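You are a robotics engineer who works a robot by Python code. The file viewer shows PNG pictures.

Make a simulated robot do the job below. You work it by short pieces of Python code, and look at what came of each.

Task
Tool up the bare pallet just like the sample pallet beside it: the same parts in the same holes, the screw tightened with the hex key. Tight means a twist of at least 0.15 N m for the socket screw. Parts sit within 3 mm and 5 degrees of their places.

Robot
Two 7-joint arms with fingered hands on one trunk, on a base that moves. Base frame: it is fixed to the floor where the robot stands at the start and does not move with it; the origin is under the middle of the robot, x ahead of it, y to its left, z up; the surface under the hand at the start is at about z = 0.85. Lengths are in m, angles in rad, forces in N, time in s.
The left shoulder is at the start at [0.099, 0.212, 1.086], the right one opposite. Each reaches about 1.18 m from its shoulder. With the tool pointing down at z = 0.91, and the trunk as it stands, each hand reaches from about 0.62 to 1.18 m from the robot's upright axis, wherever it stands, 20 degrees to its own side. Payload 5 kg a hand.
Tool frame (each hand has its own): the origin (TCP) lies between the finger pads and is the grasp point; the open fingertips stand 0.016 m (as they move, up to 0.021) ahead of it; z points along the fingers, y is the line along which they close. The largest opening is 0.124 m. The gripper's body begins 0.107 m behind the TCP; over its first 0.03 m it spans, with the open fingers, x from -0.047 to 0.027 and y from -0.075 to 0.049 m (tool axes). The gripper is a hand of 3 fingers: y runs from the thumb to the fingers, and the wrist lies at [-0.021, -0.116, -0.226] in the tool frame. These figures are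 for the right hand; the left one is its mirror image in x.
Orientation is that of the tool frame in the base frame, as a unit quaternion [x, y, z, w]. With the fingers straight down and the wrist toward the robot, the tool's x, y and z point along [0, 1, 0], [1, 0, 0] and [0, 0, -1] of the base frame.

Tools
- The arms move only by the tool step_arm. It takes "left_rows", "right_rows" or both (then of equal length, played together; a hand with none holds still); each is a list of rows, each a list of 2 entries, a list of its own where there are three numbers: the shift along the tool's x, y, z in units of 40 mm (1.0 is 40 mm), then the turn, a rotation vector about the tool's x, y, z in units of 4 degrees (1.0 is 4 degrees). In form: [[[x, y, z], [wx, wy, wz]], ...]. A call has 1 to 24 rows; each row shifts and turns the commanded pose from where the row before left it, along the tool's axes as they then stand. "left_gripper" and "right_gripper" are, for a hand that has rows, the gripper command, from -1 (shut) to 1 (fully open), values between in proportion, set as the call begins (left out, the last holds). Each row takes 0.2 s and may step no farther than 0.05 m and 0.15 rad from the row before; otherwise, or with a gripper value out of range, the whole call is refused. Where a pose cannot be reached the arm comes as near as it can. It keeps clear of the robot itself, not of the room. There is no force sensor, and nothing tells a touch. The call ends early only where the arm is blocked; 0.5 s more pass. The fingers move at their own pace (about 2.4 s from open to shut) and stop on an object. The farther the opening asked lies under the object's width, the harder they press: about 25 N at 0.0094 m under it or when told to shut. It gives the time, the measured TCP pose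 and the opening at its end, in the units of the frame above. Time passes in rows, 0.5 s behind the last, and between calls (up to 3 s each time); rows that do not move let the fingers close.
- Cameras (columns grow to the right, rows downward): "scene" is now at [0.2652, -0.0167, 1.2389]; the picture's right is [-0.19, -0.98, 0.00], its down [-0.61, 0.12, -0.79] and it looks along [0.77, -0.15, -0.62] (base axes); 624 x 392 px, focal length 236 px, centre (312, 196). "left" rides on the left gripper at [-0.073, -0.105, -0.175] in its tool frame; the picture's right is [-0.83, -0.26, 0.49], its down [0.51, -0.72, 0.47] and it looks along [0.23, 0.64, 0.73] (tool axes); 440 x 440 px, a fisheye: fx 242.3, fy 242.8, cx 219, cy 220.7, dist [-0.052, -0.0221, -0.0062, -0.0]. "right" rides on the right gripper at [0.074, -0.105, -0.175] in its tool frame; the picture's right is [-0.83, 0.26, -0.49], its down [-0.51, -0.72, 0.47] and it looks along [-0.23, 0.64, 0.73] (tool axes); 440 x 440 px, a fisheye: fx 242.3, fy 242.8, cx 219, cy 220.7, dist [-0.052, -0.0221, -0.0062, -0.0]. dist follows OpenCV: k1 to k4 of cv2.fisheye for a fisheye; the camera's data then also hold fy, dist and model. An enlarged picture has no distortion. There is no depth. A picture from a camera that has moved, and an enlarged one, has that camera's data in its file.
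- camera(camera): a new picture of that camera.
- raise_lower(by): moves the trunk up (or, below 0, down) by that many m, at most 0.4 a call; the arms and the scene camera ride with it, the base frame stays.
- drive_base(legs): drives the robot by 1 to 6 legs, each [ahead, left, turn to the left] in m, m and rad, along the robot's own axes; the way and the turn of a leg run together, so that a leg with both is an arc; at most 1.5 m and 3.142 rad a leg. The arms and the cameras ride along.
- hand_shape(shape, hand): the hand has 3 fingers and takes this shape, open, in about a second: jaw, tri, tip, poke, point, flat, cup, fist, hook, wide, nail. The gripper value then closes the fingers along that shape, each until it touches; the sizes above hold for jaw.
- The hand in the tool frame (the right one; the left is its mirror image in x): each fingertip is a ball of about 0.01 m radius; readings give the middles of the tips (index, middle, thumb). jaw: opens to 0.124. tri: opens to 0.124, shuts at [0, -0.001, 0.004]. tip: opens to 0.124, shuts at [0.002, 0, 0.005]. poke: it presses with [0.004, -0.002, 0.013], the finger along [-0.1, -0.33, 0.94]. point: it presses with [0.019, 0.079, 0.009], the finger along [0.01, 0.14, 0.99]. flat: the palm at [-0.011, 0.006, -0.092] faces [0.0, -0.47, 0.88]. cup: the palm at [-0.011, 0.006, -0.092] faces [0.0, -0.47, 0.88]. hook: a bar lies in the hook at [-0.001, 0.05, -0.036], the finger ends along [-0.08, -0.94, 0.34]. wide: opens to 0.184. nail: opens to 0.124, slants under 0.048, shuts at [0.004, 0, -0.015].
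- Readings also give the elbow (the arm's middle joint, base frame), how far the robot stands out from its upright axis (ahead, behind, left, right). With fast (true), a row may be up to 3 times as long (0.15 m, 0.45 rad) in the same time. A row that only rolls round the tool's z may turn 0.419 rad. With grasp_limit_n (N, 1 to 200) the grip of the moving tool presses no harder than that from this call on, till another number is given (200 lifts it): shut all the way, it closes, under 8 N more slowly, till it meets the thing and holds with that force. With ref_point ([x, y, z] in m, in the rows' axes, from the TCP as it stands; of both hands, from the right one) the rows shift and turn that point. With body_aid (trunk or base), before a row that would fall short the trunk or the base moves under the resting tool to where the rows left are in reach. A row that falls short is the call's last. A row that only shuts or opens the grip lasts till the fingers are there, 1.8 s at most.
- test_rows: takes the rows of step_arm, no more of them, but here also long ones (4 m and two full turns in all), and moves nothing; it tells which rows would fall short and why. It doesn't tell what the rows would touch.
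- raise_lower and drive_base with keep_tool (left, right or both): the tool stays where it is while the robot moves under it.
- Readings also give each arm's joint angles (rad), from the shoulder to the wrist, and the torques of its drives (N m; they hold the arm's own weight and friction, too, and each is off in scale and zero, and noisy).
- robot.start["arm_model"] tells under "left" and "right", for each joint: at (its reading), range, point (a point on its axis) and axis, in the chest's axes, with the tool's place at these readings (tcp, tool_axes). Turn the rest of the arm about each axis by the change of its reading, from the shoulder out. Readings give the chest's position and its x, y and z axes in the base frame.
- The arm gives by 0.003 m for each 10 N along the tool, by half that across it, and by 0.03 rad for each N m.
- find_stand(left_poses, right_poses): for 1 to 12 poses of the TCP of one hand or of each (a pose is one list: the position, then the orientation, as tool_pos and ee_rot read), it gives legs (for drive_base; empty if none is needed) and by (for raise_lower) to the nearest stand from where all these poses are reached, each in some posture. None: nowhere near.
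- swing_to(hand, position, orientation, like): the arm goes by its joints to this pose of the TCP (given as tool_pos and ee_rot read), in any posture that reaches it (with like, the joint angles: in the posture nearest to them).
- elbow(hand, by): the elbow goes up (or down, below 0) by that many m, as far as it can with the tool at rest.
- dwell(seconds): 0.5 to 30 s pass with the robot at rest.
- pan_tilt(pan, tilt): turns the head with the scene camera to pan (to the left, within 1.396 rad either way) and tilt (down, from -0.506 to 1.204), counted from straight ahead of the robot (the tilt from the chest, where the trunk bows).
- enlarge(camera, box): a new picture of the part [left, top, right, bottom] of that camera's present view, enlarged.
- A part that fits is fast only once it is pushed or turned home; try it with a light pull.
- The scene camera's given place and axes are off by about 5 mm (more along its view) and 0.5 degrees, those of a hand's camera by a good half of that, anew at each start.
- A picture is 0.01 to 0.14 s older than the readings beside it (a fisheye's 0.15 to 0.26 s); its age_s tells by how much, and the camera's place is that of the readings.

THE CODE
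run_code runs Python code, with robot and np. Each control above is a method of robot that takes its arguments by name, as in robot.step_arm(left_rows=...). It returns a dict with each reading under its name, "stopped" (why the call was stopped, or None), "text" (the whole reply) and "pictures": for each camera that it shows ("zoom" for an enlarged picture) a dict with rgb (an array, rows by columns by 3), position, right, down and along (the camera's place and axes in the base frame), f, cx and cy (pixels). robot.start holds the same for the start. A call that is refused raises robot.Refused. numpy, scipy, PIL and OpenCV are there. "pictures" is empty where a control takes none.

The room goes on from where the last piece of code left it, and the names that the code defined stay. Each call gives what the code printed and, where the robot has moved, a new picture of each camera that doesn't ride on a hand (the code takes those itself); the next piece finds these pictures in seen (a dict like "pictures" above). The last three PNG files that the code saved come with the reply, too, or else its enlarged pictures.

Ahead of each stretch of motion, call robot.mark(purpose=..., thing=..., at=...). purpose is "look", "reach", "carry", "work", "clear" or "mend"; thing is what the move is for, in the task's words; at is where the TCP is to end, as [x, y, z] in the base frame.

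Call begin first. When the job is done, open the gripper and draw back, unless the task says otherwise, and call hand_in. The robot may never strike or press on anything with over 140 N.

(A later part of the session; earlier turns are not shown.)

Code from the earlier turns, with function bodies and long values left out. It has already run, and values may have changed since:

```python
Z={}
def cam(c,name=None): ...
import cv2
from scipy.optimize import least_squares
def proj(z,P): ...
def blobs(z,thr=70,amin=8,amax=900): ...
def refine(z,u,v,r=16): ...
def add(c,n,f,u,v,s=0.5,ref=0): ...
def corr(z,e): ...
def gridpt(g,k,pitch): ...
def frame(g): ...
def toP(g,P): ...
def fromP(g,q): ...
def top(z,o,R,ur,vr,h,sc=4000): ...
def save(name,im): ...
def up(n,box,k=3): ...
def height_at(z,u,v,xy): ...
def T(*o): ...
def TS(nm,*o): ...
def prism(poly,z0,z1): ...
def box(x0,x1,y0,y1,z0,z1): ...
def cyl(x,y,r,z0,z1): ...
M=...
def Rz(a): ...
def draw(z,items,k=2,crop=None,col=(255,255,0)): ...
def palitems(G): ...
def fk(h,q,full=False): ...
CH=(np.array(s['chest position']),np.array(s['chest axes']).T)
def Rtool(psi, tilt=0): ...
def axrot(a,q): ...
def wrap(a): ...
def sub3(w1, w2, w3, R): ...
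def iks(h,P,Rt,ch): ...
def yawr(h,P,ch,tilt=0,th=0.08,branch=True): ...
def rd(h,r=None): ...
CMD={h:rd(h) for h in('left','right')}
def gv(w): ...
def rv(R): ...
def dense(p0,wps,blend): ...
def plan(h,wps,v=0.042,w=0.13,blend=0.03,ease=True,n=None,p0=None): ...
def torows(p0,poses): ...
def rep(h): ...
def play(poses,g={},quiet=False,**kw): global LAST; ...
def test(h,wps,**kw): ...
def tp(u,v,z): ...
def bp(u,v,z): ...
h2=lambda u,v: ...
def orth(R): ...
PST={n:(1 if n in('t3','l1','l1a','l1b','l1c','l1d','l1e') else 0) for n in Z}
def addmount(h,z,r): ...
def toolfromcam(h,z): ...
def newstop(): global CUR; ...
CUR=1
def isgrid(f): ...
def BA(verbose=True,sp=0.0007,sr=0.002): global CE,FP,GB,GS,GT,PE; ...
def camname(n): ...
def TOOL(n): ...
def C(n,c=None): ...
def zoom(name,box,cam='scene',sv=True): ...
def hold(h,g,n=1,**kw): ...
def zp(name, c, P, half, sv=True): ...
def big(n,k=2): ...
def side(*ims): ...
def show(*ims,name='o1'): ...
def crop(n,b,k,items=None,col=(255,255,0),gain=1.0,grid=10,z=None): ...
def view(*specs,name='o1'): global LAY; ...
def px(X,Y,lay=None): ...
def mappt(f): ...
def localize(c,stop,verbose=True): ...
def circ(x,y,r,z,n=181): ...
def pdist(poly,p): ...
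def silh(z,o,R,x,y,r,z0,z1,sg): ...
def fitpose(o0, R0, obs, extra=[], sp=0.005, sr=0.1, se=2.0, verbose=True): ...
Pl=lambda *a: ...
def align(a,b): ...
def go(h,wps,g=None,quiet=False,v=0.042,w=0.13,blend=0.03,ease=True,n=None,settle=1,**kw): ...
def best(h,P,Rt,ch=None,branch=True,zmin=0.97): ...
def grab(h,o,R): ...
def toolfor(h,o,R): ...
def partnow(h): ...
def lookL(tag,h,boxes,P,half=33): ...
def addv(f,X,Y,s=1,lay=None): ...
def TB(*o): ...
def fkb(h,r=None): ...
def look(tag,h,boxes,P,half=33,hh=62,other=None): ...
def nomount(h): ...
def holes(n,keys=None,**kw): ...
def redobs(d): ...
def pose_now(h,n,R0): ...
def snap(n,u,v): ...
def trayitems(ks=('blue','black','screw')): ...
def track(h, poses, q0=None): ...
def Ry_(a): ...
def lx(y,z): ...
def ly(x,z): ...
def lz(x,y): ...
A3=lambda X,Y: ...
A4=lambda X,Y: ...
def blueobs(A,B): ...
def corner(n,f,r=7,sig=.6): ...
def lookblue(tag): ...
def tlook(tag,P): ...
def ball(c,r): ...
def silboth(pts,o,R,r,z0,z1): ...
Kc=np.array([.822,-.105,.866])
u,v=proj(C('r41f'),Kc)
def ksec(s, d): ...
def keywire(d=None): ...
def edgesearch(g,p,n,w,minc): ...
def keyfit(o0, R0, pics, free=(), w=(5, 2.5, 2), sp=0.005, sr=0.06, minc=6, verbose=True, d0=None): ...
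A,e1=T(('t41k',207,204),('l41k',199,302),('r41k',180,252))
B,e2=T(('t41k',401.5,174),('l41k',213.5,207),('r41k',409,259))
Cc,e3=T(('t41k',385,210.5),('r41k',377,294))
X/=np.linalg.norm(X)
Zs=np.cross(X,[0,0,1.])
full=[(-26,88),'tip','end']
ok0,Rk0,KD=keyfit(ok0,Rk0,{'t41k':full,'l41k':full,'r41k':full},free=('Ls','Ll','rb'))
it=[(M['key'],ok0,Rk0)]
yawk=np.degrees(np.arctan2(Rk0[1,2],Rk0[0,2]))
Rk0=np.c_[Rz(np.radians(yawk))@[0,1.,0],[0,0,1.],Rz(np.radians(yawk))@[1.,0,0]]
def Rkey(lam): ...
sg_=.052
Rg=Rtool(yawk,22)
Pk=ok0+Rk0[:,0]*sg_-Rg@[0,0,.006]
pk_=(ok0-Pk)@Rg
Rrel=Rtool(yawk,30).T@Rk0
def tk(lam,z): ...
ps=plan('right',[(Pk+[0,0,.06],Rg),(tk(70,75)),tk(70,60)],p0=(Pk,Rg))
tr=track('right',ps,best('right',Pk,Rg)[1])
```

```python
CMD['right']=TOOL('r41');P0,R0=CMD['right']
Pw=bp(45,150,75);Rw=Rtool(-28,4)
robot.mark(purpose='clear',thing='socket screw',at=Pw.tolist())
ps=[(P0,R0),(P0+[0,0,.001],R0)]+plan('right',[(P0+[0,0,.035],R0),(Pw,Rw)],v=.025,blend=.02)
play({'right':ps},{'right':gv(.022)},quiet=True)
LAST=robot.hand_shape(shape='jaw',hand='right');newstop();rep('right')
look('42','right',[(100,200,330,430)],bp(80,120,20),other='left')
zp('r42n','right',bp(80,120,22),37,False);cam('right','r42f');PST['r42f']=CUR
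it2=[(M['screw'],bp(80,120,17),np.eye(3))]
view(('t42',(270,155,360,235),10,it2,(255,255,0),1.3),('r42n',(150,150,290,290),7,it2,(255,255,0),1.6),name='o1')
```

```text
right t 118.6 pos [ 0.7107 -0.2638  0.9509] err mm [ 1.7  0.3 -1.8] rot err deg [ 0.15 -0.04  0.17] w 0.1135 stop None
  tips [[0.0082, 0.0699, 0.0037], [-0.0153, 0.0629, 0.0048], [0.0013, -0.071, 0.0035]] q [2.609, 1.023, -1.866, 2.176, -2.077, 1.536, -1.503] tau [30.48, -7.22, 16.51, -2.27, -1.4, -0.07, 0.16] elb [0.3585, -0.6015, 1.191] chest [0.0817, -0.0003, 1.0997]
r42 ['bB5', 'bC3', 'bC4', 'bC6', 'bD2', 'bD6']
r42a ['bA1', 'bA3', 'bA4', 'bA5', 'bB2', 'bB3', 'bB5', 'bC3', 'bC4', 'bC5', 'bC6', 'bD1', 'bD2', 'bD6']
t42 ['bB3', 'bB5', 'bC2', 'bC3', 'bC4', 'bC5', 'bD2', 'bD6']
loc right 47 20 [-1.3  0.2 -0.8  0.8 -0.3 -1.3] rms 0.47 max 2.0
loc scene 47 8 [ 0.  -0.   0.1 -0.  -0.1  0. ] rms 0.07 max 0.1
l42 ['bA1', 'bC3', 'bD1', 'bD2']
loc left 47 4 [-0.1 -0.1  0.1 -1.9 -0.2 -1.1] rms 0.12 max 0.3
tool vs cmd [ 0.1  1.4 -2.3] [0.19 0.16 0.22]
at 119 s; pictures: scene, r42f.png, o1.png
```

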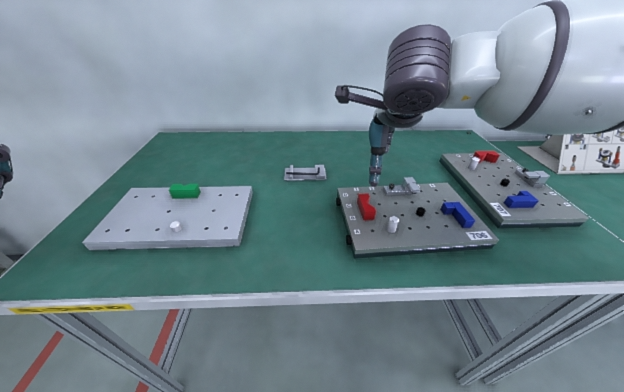

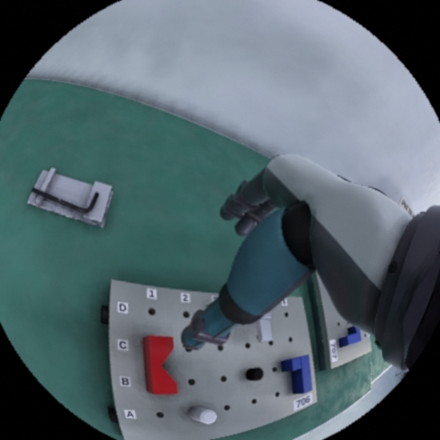

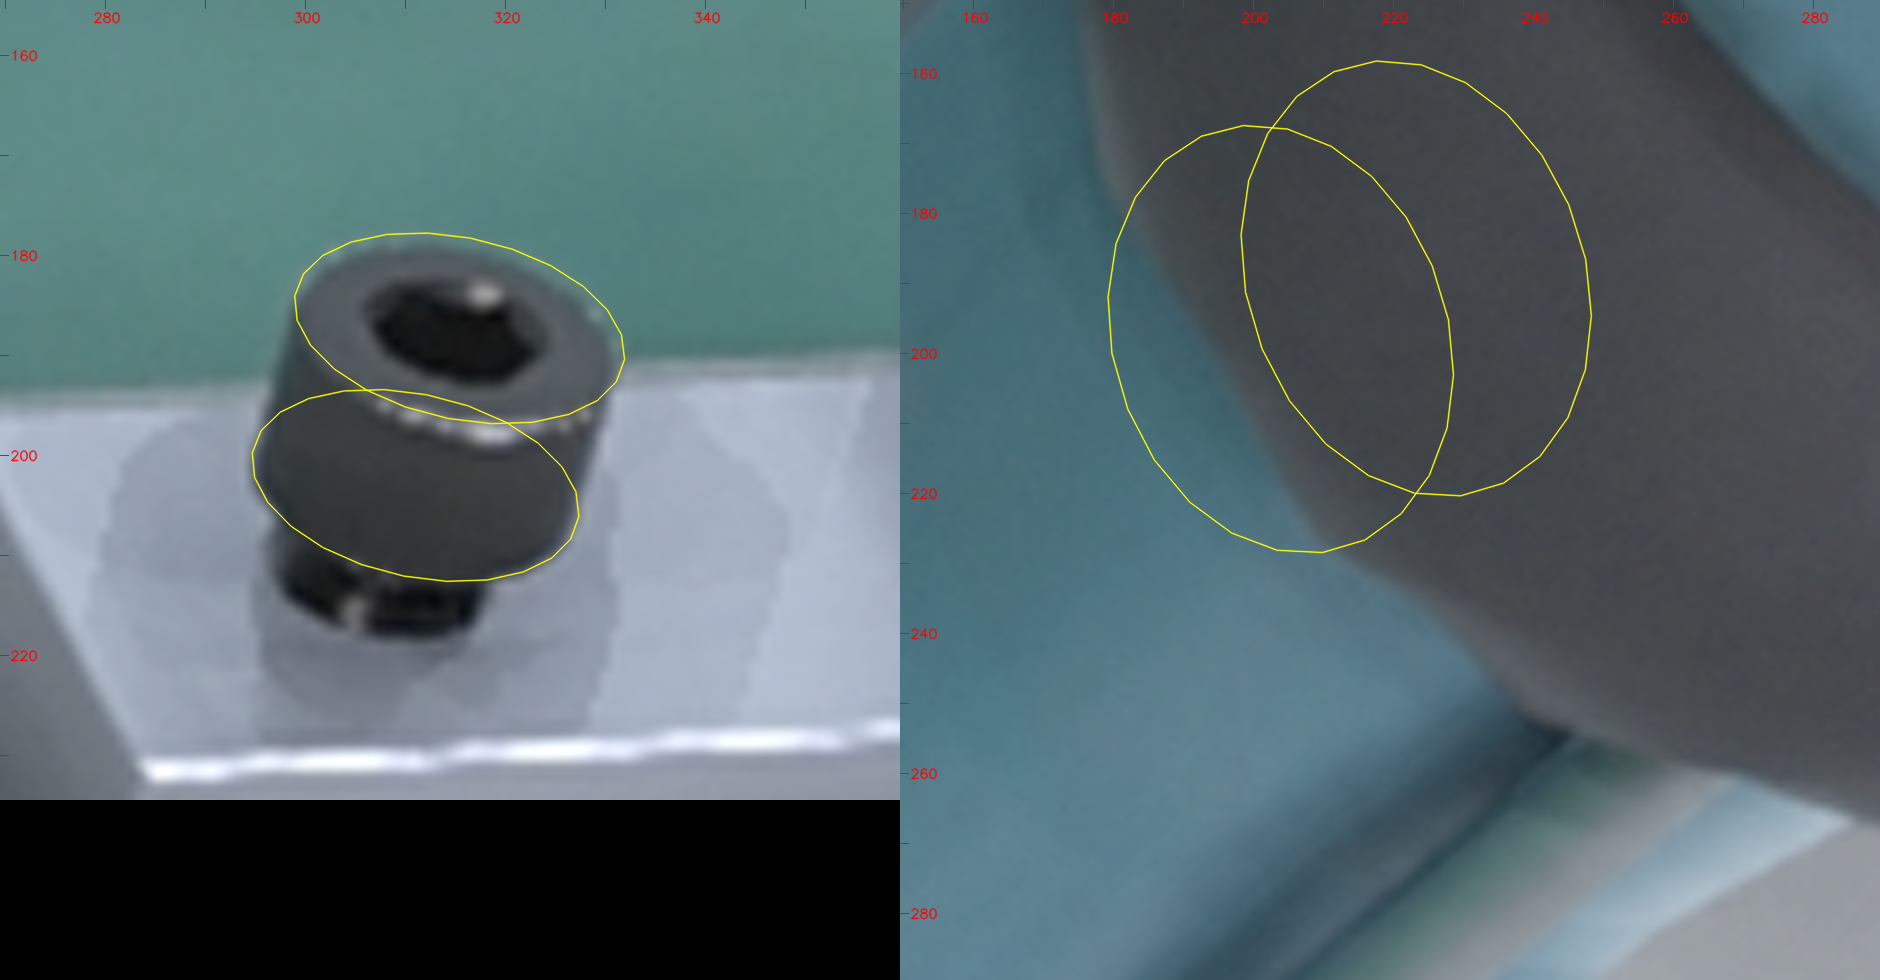

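```python
CMD['right']=TOOL('r42')
def camat(P,R,h='right',base='r42f'):
    z=dict(Z[base]);nm=nomount(h);z['position']=P+R@nm[0];Rc_=R@nm[1];z['right'],z['down'],z['along']=Rc_.T;return corr(z,CE[h])
Phk=Pk+[0,0,.035]-Rg[:,2]*.01
ps=plan('right',[(Phk,Rg)],v=.02,ease=False)
for P_,R_ in ps:
    z=camat(P_,R_);S=bp(80,120,25);d=S-z['position'];print(P_,proj(z,S).round(),round(np.linalg.norm(d),3),round(np.degrees(np.arcsin(-d[2]/np.linalg.norm(d)))))
```

```text
[ 0.7182 -0.2472  0.9473] [243. 319.] 0.277 51
[ 0.7274 -0.2316  0.9442] [256. 326.] 0.281 47
[ 0.7366 -0.216   0.9411] [270. 334.] 0.287 44
[ 0.7458 -0.2004  0.938 ] [282. 341.] 0.293 41
[ 0.755  -0.1848  0.9349] [294. 347.] 0.299 38
[ 0.7642 -0.1692  0.9318] [306. 354.] 0.306 36
[ 0.7734 -0.1536  0.9287] [317. 360.] 0.314 33
[ 0.7826 -0.138   0.9256] [327. 365.] 0.322 31
[ 0.7918 -0.1224  0.9225] [337. 371.] 0.33 28
[ 0.801  -0.1068  0.9194] [346. 375.] 0.339 26
[ 0.8102 -0.0912  0.9163] [355. 380.] 0.348 24
at 119 s; pictures: none, as the robot has not moved
```

```python
robot.mark(purpose='reach',thing='hex key',at=Pk.tolist())
Pm,Rm=ps[4];Pm=Pm+[0,0,.008]
go('right',[(Pm,Rm)],g=gv(.016),v=.03,settle=4)
look('43','right',[(150,230,360,440)],bp(80,120,20),other='left')
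zp('r43n','right',bp(80,120,22),37,False);cam('right','r43f');PST['r43f']=CUR
u,v=proj(C('r43n'),bp(80,120,21)).round().astype(int);u2,v2=proj(C('t43'),bp(80,120,21)).round().astype(int)
view(('t43',(u2-30,v2-30,u2+30,v2+30),14,None,(255,255,0),1.5),('r43n',(u-55,v-55,u+55,v+55),9,None,(255,255,0),1.8),name='o1')
```

```text
right t 121.0 pos [ 0.7555 -0.1858  0.9425] err mm [ 0.5 -1.  -0.4] rot err deg [-0.39 -0.07  0.22] w 0.0186 stop None
  tips [[0.0093, 0.0199, 0.0055], [-0.0152, 0.0179, 0.0048], [0.0003, -0.0211, 0.004]] q [2.566, 0.852, -1.892, 2.142, -2.253, 1.494, -1.419] tau [33.4, -4.62, 16.5, -2.07, -1.49, 0.15, 0.1] elb [0.4206, -0.5482, 1.2051] chest [0.082, -0.0002, 1.1022]
r43 ['bA4', 'bA5', 'bB2', 'bB3', 'bB5', 'bC2', 'bC3', 'bC4', 'bC6', 'bD1', 'bD2', 'bD6']
r43a ['bA1', 'bA3', 'bA4', 'bA5', 'bB2', 'bB3', 'bB5', 'bC2', 'bC3', 'bC4', 'bC6', 'bD1', 'bD2']
t43 ['bB3', 'bB5', 'bC2', 'bC3', 'bC4', 'bC5', 'bD2', 'bD6']
loc right 48 25 [-2.   1.6 -0.6 -0.1 -0.  -0.9] rms 0.22 max 0.4
loc scene 48 8 [ 0.  0.  0.  0. -0.  0.] rms 0.08 max 0.1
l43 ['bA1', 'bA4', 'bB3', 'bC3', 'bD1', 'bD2']
loc left 48 6 [-0.1 -0.   0.1 -1.9  0.  -1.2] rms 0.3 max 0.8
tool vs cmd [-0.6 -0.9 -1. ] [-0.41 -0.2   0.06]
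at 121 s; pictures: scene, r43f.png, o1.png
```

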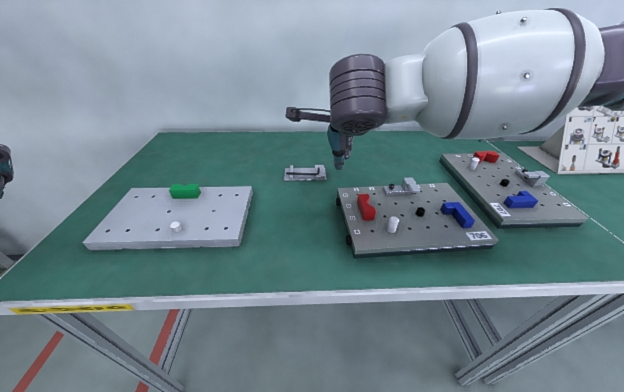

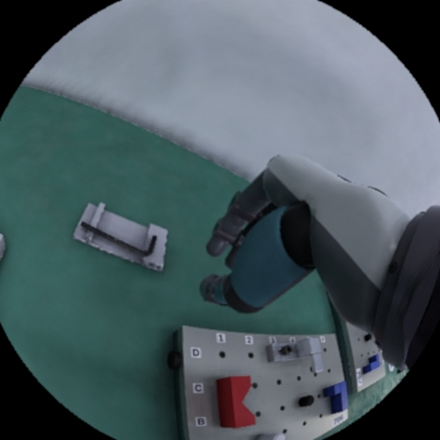

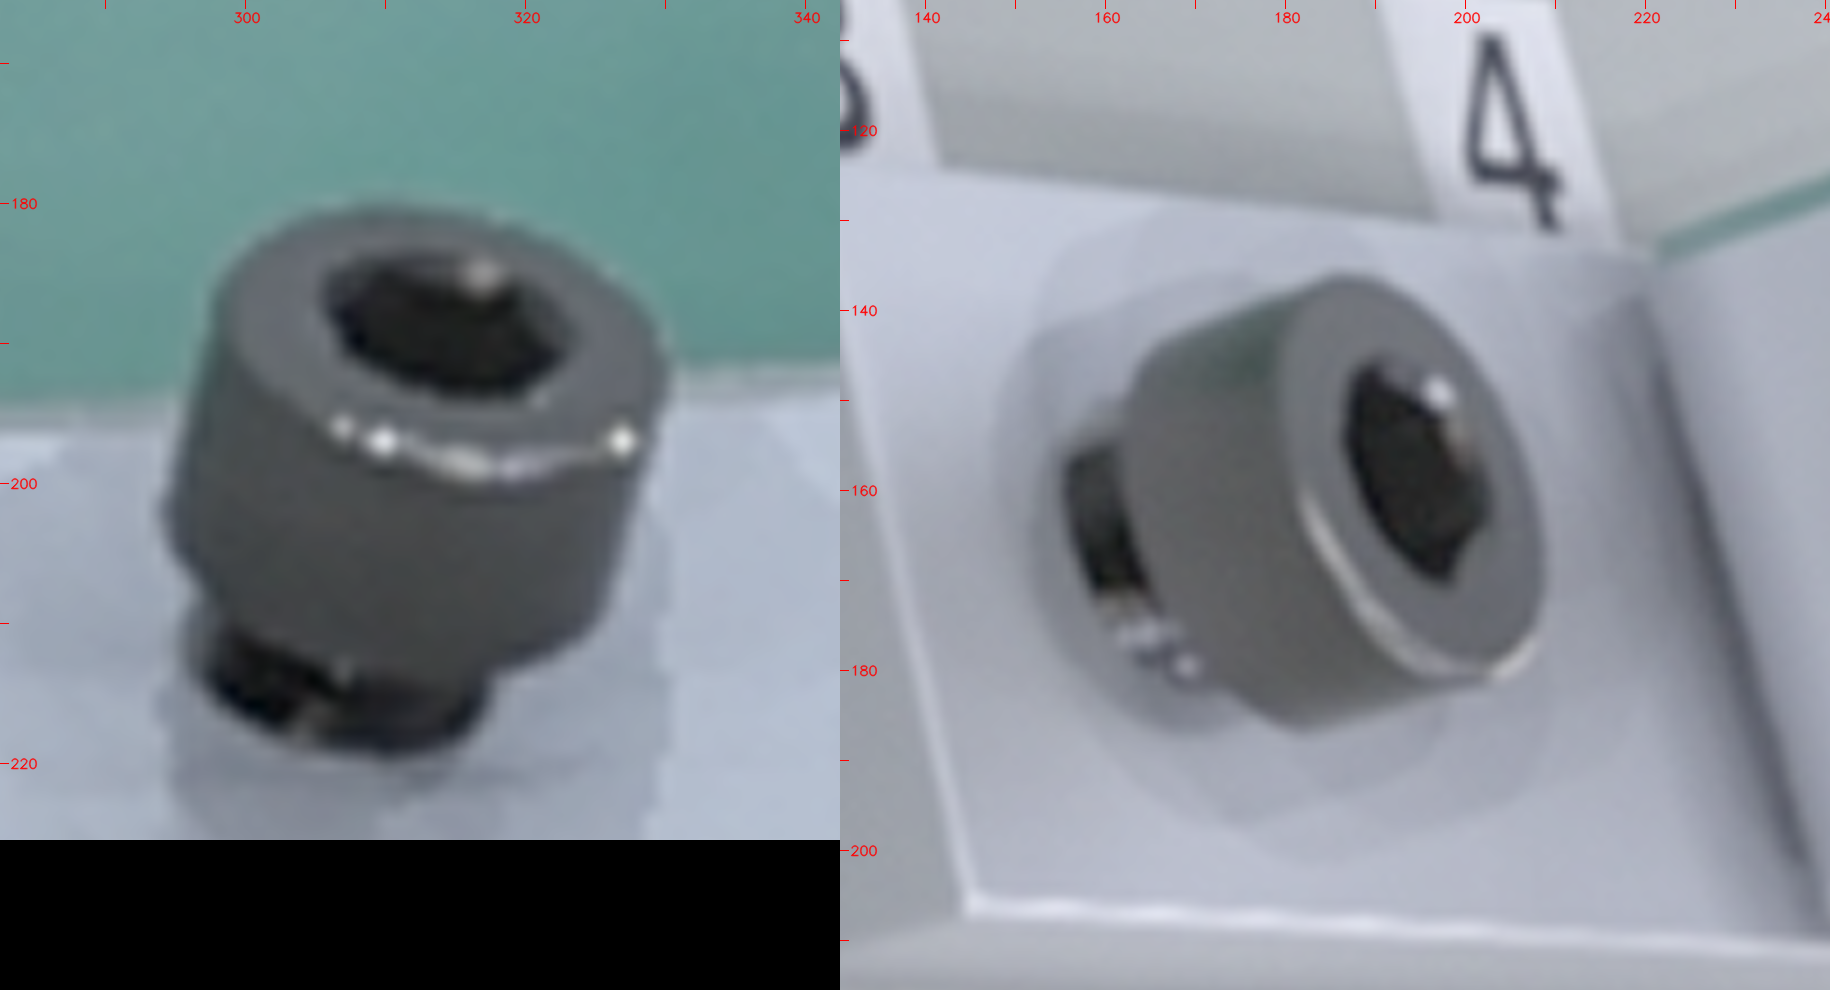

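```python
o=bp(80,120,17);I3=np.eye(3)
obs=silboth(Pl((205,330),(175,460),(660,430),(620,590),(1200,328),(1290,289),(1370,716),(1450,694)),o,I3,6.5,0,8)
obs+=[(('c',0,0,6.5,0),Pl((165,520),(195,585),(520,668),(590,632),(1150,358),(1122,420),(1122,490),(1250,712),(1310,732))),
 (('c',0,0,6.5,7.5),Pl((220,290),(280,228),(390,203),(510,222),(610,280),(665,360),(1345,275),(1420,305),(1490,390),(1535,500),(1543,590),(1520,660)))]
osc,Rq,_=fitpose(o,I3,obs,sr=.02);print((toP(GB,osc)*1000).round(2),Rq[:,2])
def rect(n,ctr,half=7.5,res=.03,z=None):
    z=z or C(n);a=np.arange(-half,half,res);Xg,Yg=np.meshgrid(-a,-a,indexing='ij')
    Q=ctr+np.c_[Xg.ravel(),Yg.ravel(),0*Xg.ravel()]/1000;p=proj(z,Q).reshape(len(a),len(a),2).astype(np.float32)
    return cv2.remap(z['rgb'],p[...,0],p[...,1],cv2.INTER_CUBIC)
def avgzoom(name,c,P,half,N=6):
    acc=[zp(name,c,P,half,False)['rgb'].astype(float) for _ in range(N)];Z[name]['rgb']=np.mean(acc,0).round().astype(np.uint8)
def hexdraw(im,ang,half=7.5,res=.03,af=6.3):
    im=(255*(im/255.)**(1/1.8)).astype(np.uint8).copy()
    if ang is not None:
        A=np.radians(ang+np.arange(7)*60);r=af/np.sqrt(3);p=np.c_[(half-r*np.sin(A))/res,(half-r*np.cos(A))/res].round().astype(np.int32)
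        cv2.polylines(im,[p],False,(255,255,0),1,cv2.LINE_AA)
    return im
avgzoom('r43m','right',bp(80,120,22),37);avgzoom('t43m','scene',bp(80,120,22),33)
top=osc+Rq[:,2]*.008
save('o1',side(hexdraw(rect('t43m',top),None),hexdraw(rect('r43m',top),None),hexdraw(rect('r43m',top-[0,0,.0006]),None)))
```

```text
fit o [ 0.6754 -0.2958  0.8945] d mm [-0.   0.  -0.2] rot deg [-0.3 -0.  -0. ] ex [] sd [0.11 0.15 0.13] [1.  1.  1.1] 
 res [ 0.  -0.3  0.2 -0.1 -0.8 -0.3  0.7  0.3  0.3  0.   0.3  0.3  0.8  0.1 -0.2  0.1  0.5  0.3  0.2 -0.2 -0.3  0.3  0.7  0.5  0.2  0.1  0.   0.1  0.2]
[ 80.   119.98  16.84] [-0.0005  0.0051  1.    ]
at 121 s; pictures: o1.png
```

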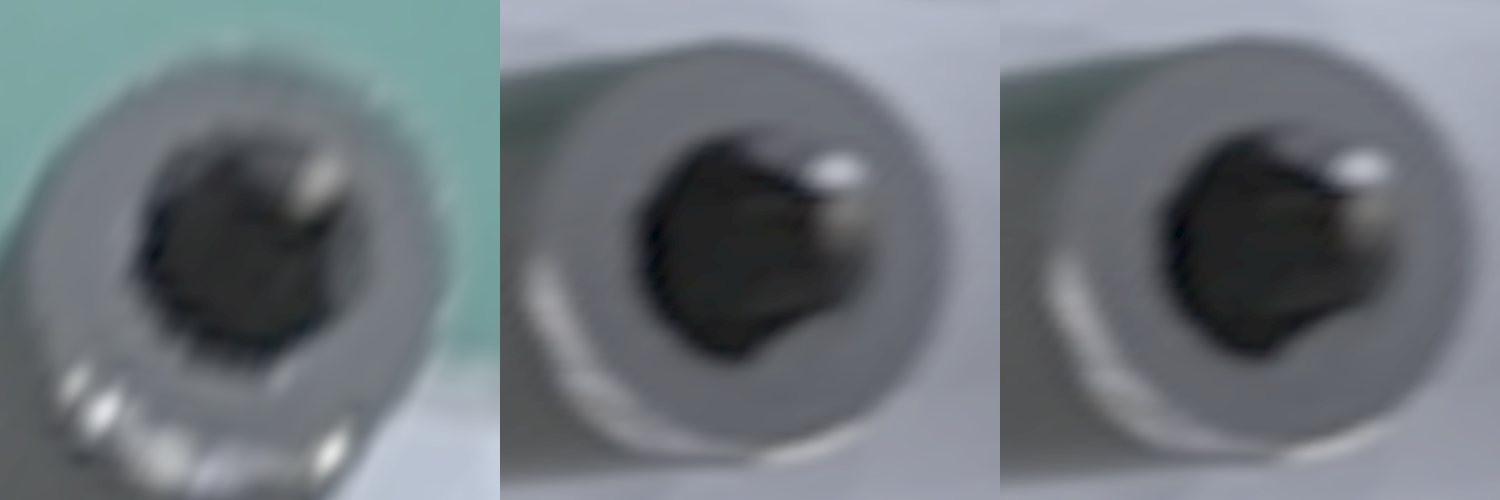

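```python
def sockfit(n,top,angs=np.arange(-30,30,3),show=True,lo=None):
    z=C(n);res=.1;half=5.;im=cv2.cvtColor(rect(n,top,half,res,z),cv2.COLOR_RGB2GRAY).astype(float)
    a=np.arange(-half,half,res);Xg,Yg=np.meshgrid(-a,-a,indexing='ij');rr=np.hypot(Xg,Yg)
    dark=np.median(im[rr<1.2]);tp_=np.median(im[(rr>4.3)&(rr<5)]);hi=dark+(tp_-dark)*.55
    tg=1-np.clip((im-dark)/(hi-dark),0,1)
    d=top-np.array(z['position']);sx,sy=d[:2]/-d[2]
    def rend(ang,dx,dy,r0,k,af,bl):
        X,Y=Xg-dx,Yg-dy;m=np.minimum(r0-np.hypot(X,Y),9)
        for j in range(6):
            t=np.radians(ang+30+60*j);nx,ny=np.cos(t),np.sin(t);ns=nx*sx+ny*sy
            # depth at which the ray crosses this wall's plane, and the rim depth there
            dist=af/2-(nx*X+ny*Y)
            dep=np.clip((r0-af/2)*k,0,3)*np.ones_like(X)
            for it in range(3): dep=np.clip((r0-np.hypot(X+sx*dep,Y+sy*dep))*k,0,np.clip((r0-af/2)*k,0,3))
            m=np.minimum(m,dist-ns*dep)
        return cv2.GaussianBlur(np.clip(m/res*.5+.5,0,1),(0,0),max(bl,.05)/res)
    out=[]
    for ang in angs:
        so=least_squares(lambda x:np.r_[(rend(ang,*x)-tg)[rr<4.6],x[:2]/.3,(x[2]-3.7)/.2,(x[3]-.8)/.3,(x[4]-6.1)/.1],[0,0,3.7,.8,6.1,.2],diff_step=1e-2,x_scale=.1,max_nfev=25);out.append((so.cost,ang,so.x))
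    c=np.array([o[0] for o in out]);i=c.argmin();print(n,'best',out[i][1],out[i][2].round(2),[(int(o[1]),round(o[0],1)) for o in out])
    R_=rend(out[i][1],*out[i][2]);return cv2.resize(np.repeat((255*(1-np.c_[tg,R_]))[...,None],3,2).astype(np.uint8),None,fx=4,fy=4)
save('o1',side(sockfit('r43m',top),sockfit('t43m',top)))
```

```text
r43m best 9 [-0.04  0.1   3.73  0.54  5.83  0.24] [(-30, np.float64(87.0)), (-27, np.float64(91.0)), (-24, np.float64(93.8)), (-21, np.float64(68.3)), (-18, np.float64(68.3)), (-15, np.float64(68.3)), (-12, np.float64(68.2)), (-9, np.float64(68.2)), (-6, np.float64(68.2)), (-3, np.float64(66.7)), (0, np.float64(63.5)), (3, np.float64(59.7)), (6, np.float64(57.3)), (9, np.float64(55.3)), (12, np.float64(56.9)), (15, np.float64(60.3)), (18, np.float64(64.9)), (21, np.float64(70.3)), (24, np.float64(76.1)), (27, np.float64(81.8))]
t43m best -6 [-0.03  0.13  3.73  0.42  5.77  0.32] [(-30, np.float64(66.6)), (-27, np.float64(66.6)), (-24, np.float64(66.6)), (-21, np.float64(66.6)), (-18, np.float64(66.5)), (-15, np.float64(64.4)), (-12, np.float64(60.4)), (-9, np.float64(57.4)), (-6, np.float64(55.9)), (-3, np.float64(56.3)), (0, np.float64(58.8)), (3, np.float64(64.9)), (6, np.float64(66.4)), (9, np.float64(66.6)), (12, np.float64(66.6)), (15, np.float64(66.6)), (18, np.float64(66.6)), (21, np.float64(66.6)), (24, np.float64(66.6)), (27, np.float64(66.6))]
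at 121 s; pictures: o1.png
```

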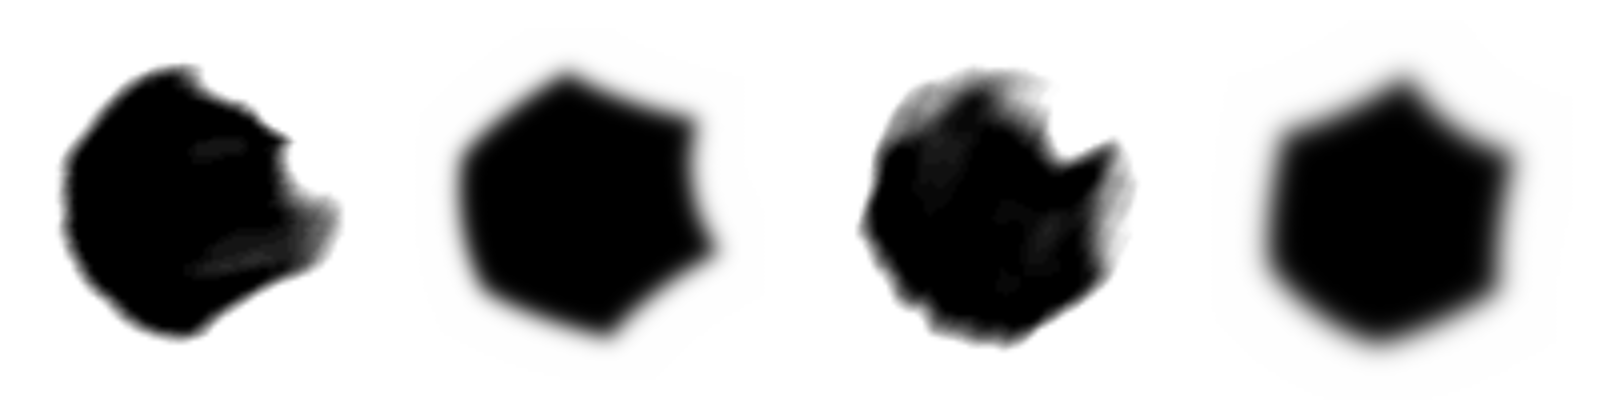

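```python
def hc(n,top,angs=(),half=5,res=.016):
    im=cv2.cvtColor(rect(n,top,half,res),cv2.COLOR_RGB2GRAY).astype(float);lo,hi=np.percentile(im,[3,80])
    im=np.repeat((255*np.clip((im-lo)/(hi-lo)*.85,0,1)**.7).astype(np.uint8)[...,None],3,2).copy()
    c=int(half/res)
    for a in range(0,360,10):
        t=np.radians(a);p=lambda r:(int(c-r*np.sin(t)/res),int(c-r*np.cos(t)/res));cv2.line(im,p(4.0),p(4.8 if a%60==0 else 4.3),(255,0,0),1,cv2.LINE_AA)
    cv2.circle(im,(c,c),3,(255,255,0),-1);cv2.circle(im,(c,c),int(3.6/res),(0,255,0),1,cv2.LINE_AA);return im
save('o1',side(hc('r43m',top),hc('t43m',top),hc('r35n',tp(-40,55,8))))
```

```text
at 121 s; pictures: o1.png
```

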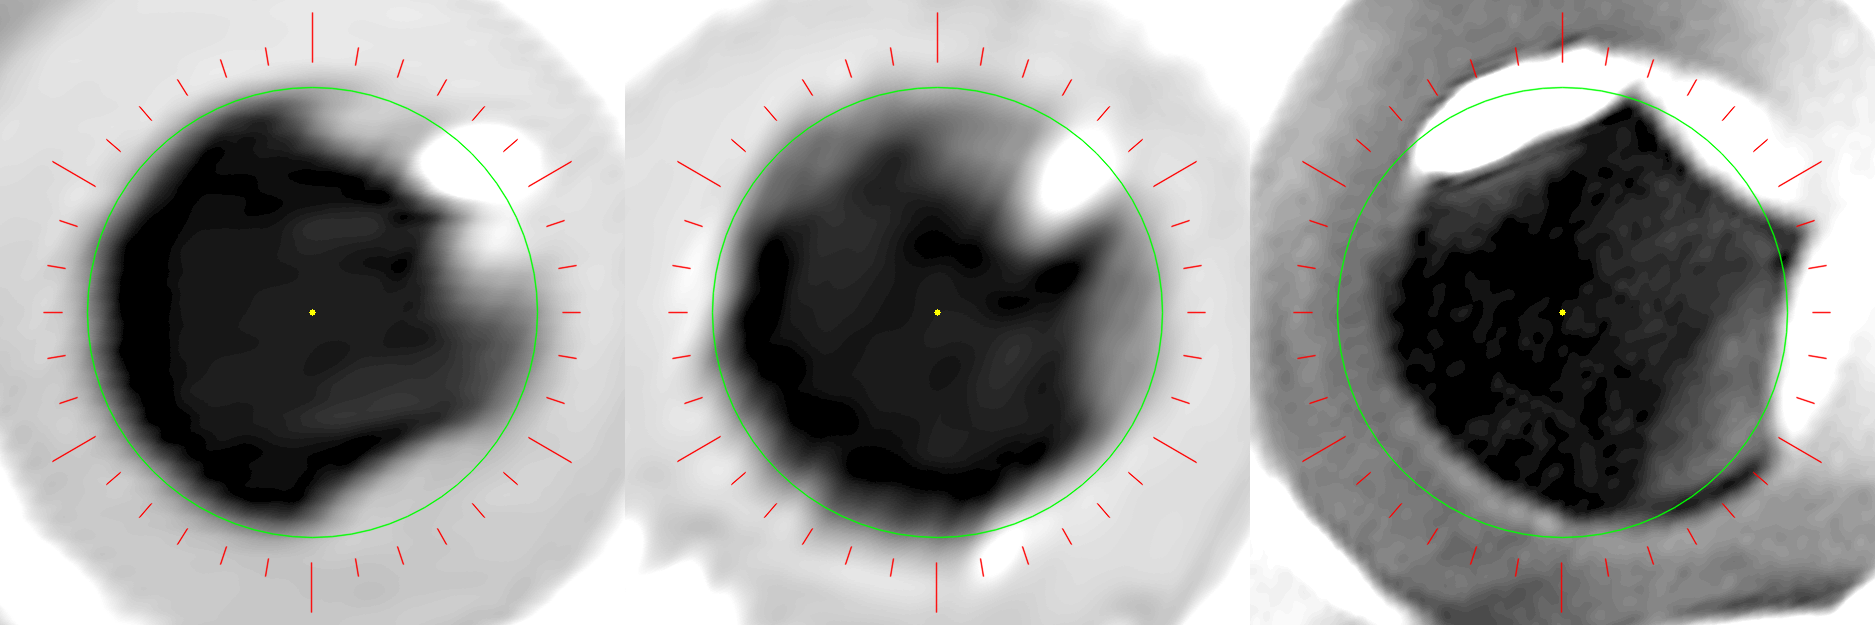

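```python
P,R=TOOL('r43');zp('l43h','left',P-R[:,2]*.05,50,False)
g=[]
for y in range(-80,81,20): g.append(((15,y,-140),(15,y,20)))
for z_ in range(-140,21,20): g.append(((15,-80,z_),(15,80,z_)))
view(('l43h',(0,0,440,440),4,[(g,P,R)],(255,255,0),1.5),name='o1')
print(proj(C('l43h'),[P+R@[.015,0,0],P+R@[.015,.02,0],P+R@[.015,0,-.02]])*4)
```

```text
[[ 860.2711 1373.1592]
 [ 809.0335 1373.2651]
 [ 842.4984 1308.0575]]
at 121 s; pictures: o1.png
```

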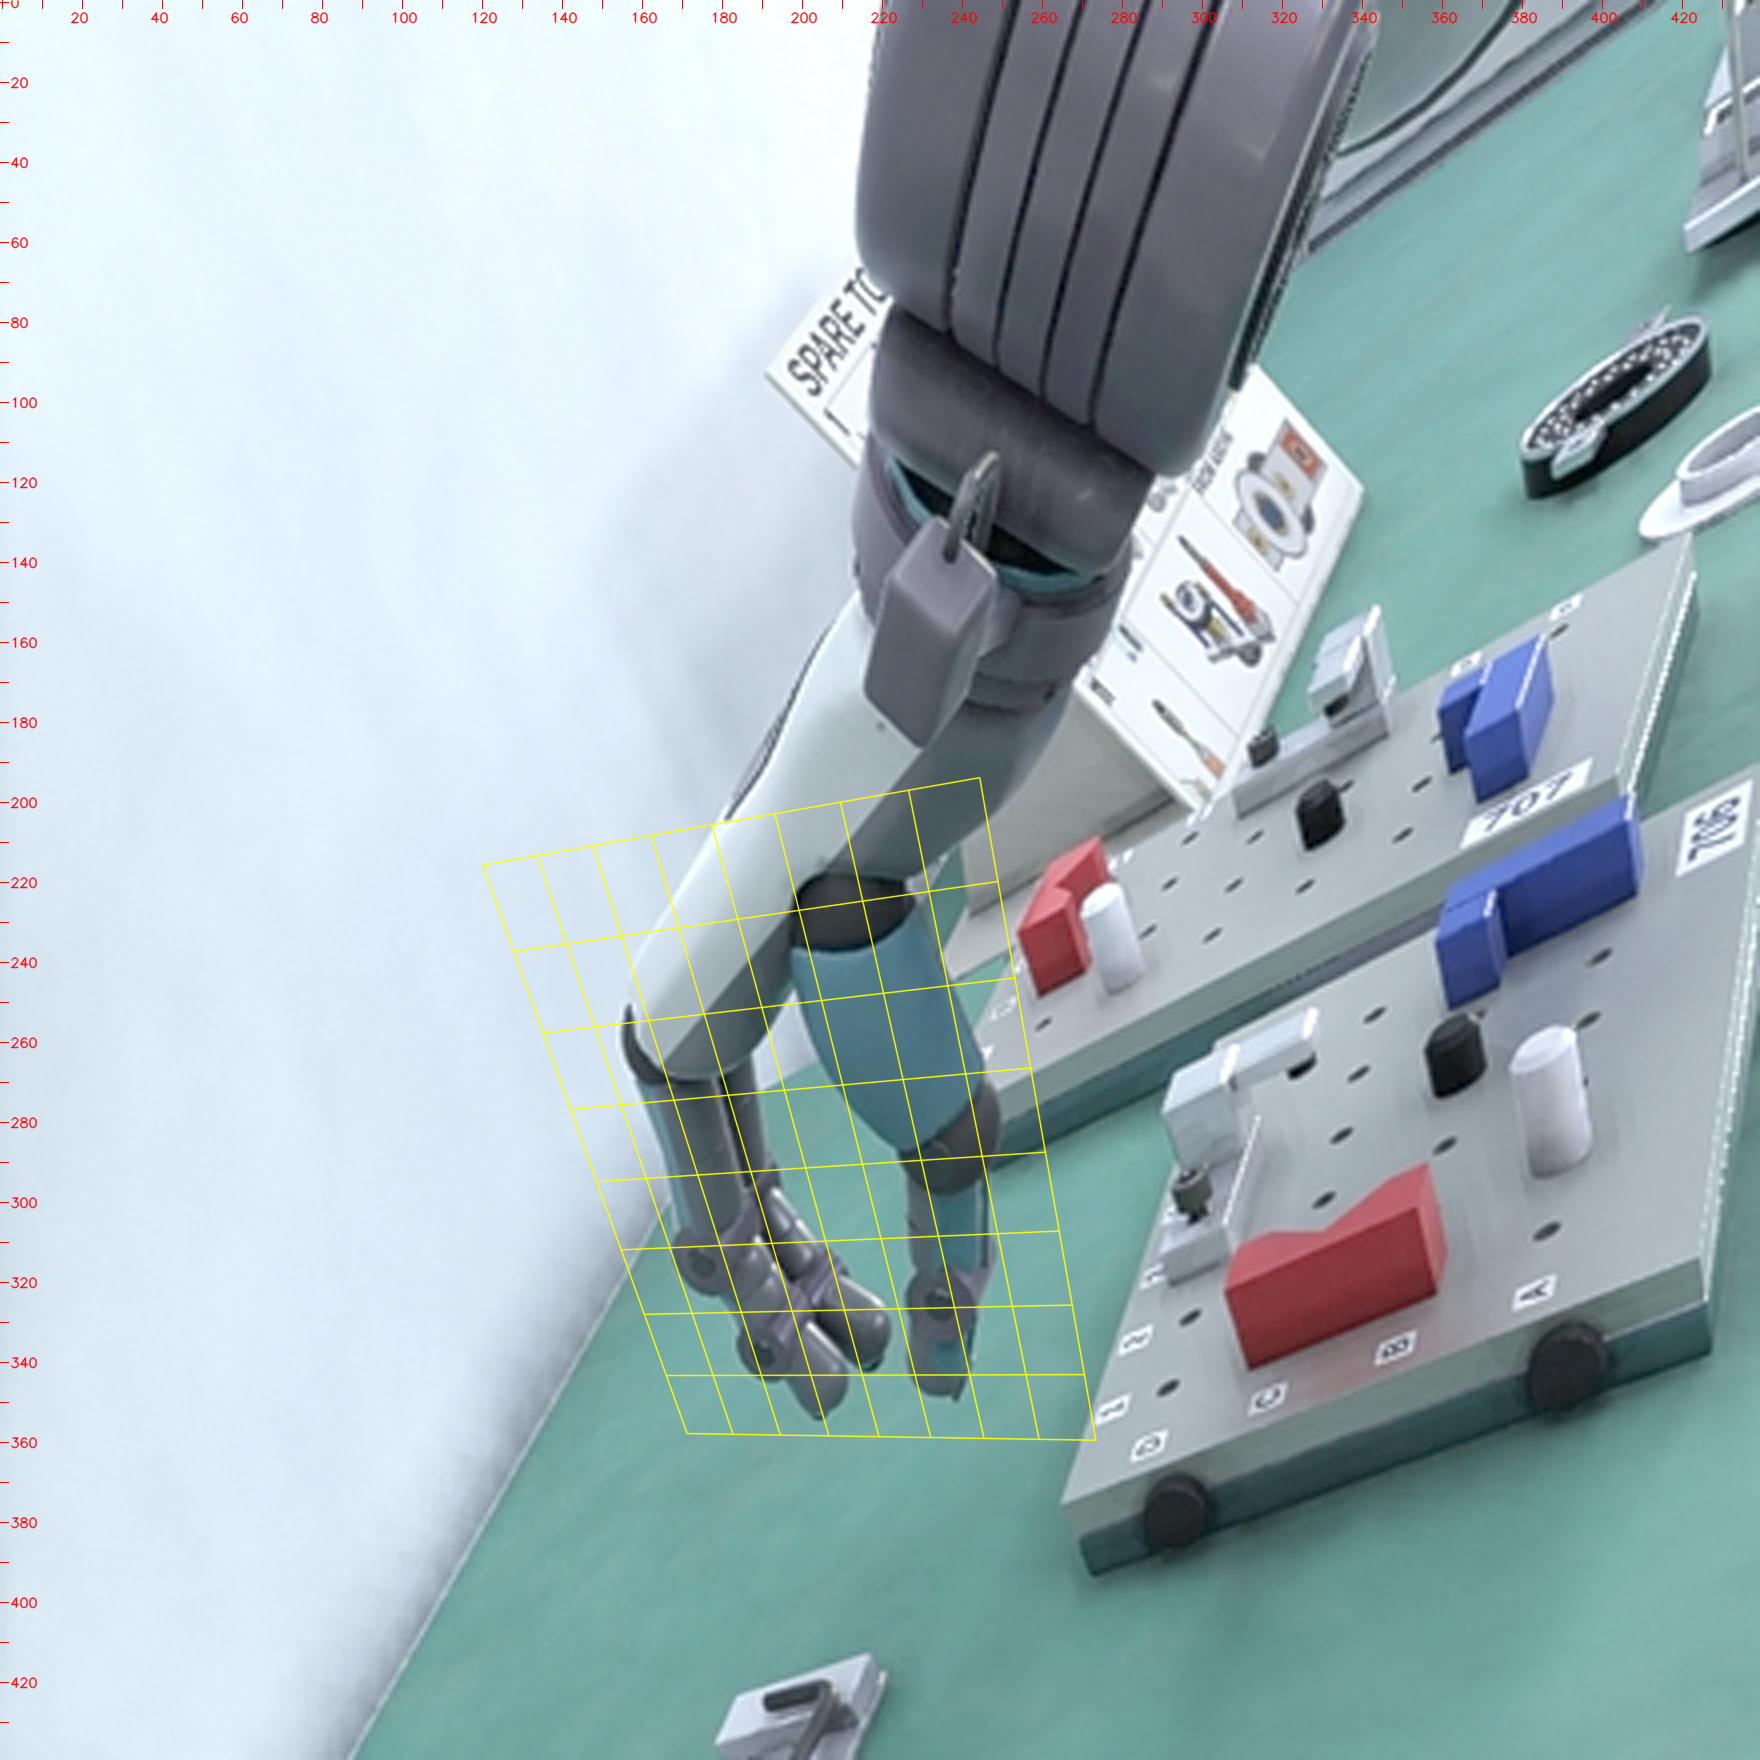

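```python
CMD['right']=TOOL('r43')
robot.mark(purpose='reach',thing='hex key',at=Pk.tolist())
go('right',[(Pk+[-.004,-.004,.04],Rg),(Pk+[0,0,.018],Rg)],g=gv(.0125),v=.03,blend=.02,settle=3)
def klook(tag,P,hr=62):
    zp('t'+tag,'scene',P,33,False);zp('l'+tag,'left',P,37,False);zp('r'+tag,'right',P,hr,False);cam('right','r'+tag+'f');PST['r'+tag+'f']=CUR
klook('44',ok0+Rk0[:,0]*.045)
it=[(M['key'],ok0,Rk0)]
view(('r44',(0,0,440,440),3,it,(255,255,0),1.3),name='o1');view(('t44',(170,80,450,280),4,it),('l44',(120,120,320,340),4,it),name='o2')
```

```text
right t 123.2 pos [ 0.8144 -0.0931  0.8921] err mm [ 0.6 -1.   2. ] rot err deg [-0.12 -0.09 -0.16] w 0.013 stop None
  tips [[0.0083, 0.016, 0.0048], [-0.0161, 0.0159, 0.0045], [-0.0003, -0.0171, 0.0042]] q [2.436, 0.646, -1.925, 2.033, -2.534, 1.45, -1.328] tau [38.14, -1.85, 16.94, -1.08, -1.68, 0.43, 0.25] elb [0.4914, -0.4703, 1.1737] chest [0.082, -0.0002, 1.1022]
at 123 s; pictures: scene, r44f.png, o1.png, o2.png
```

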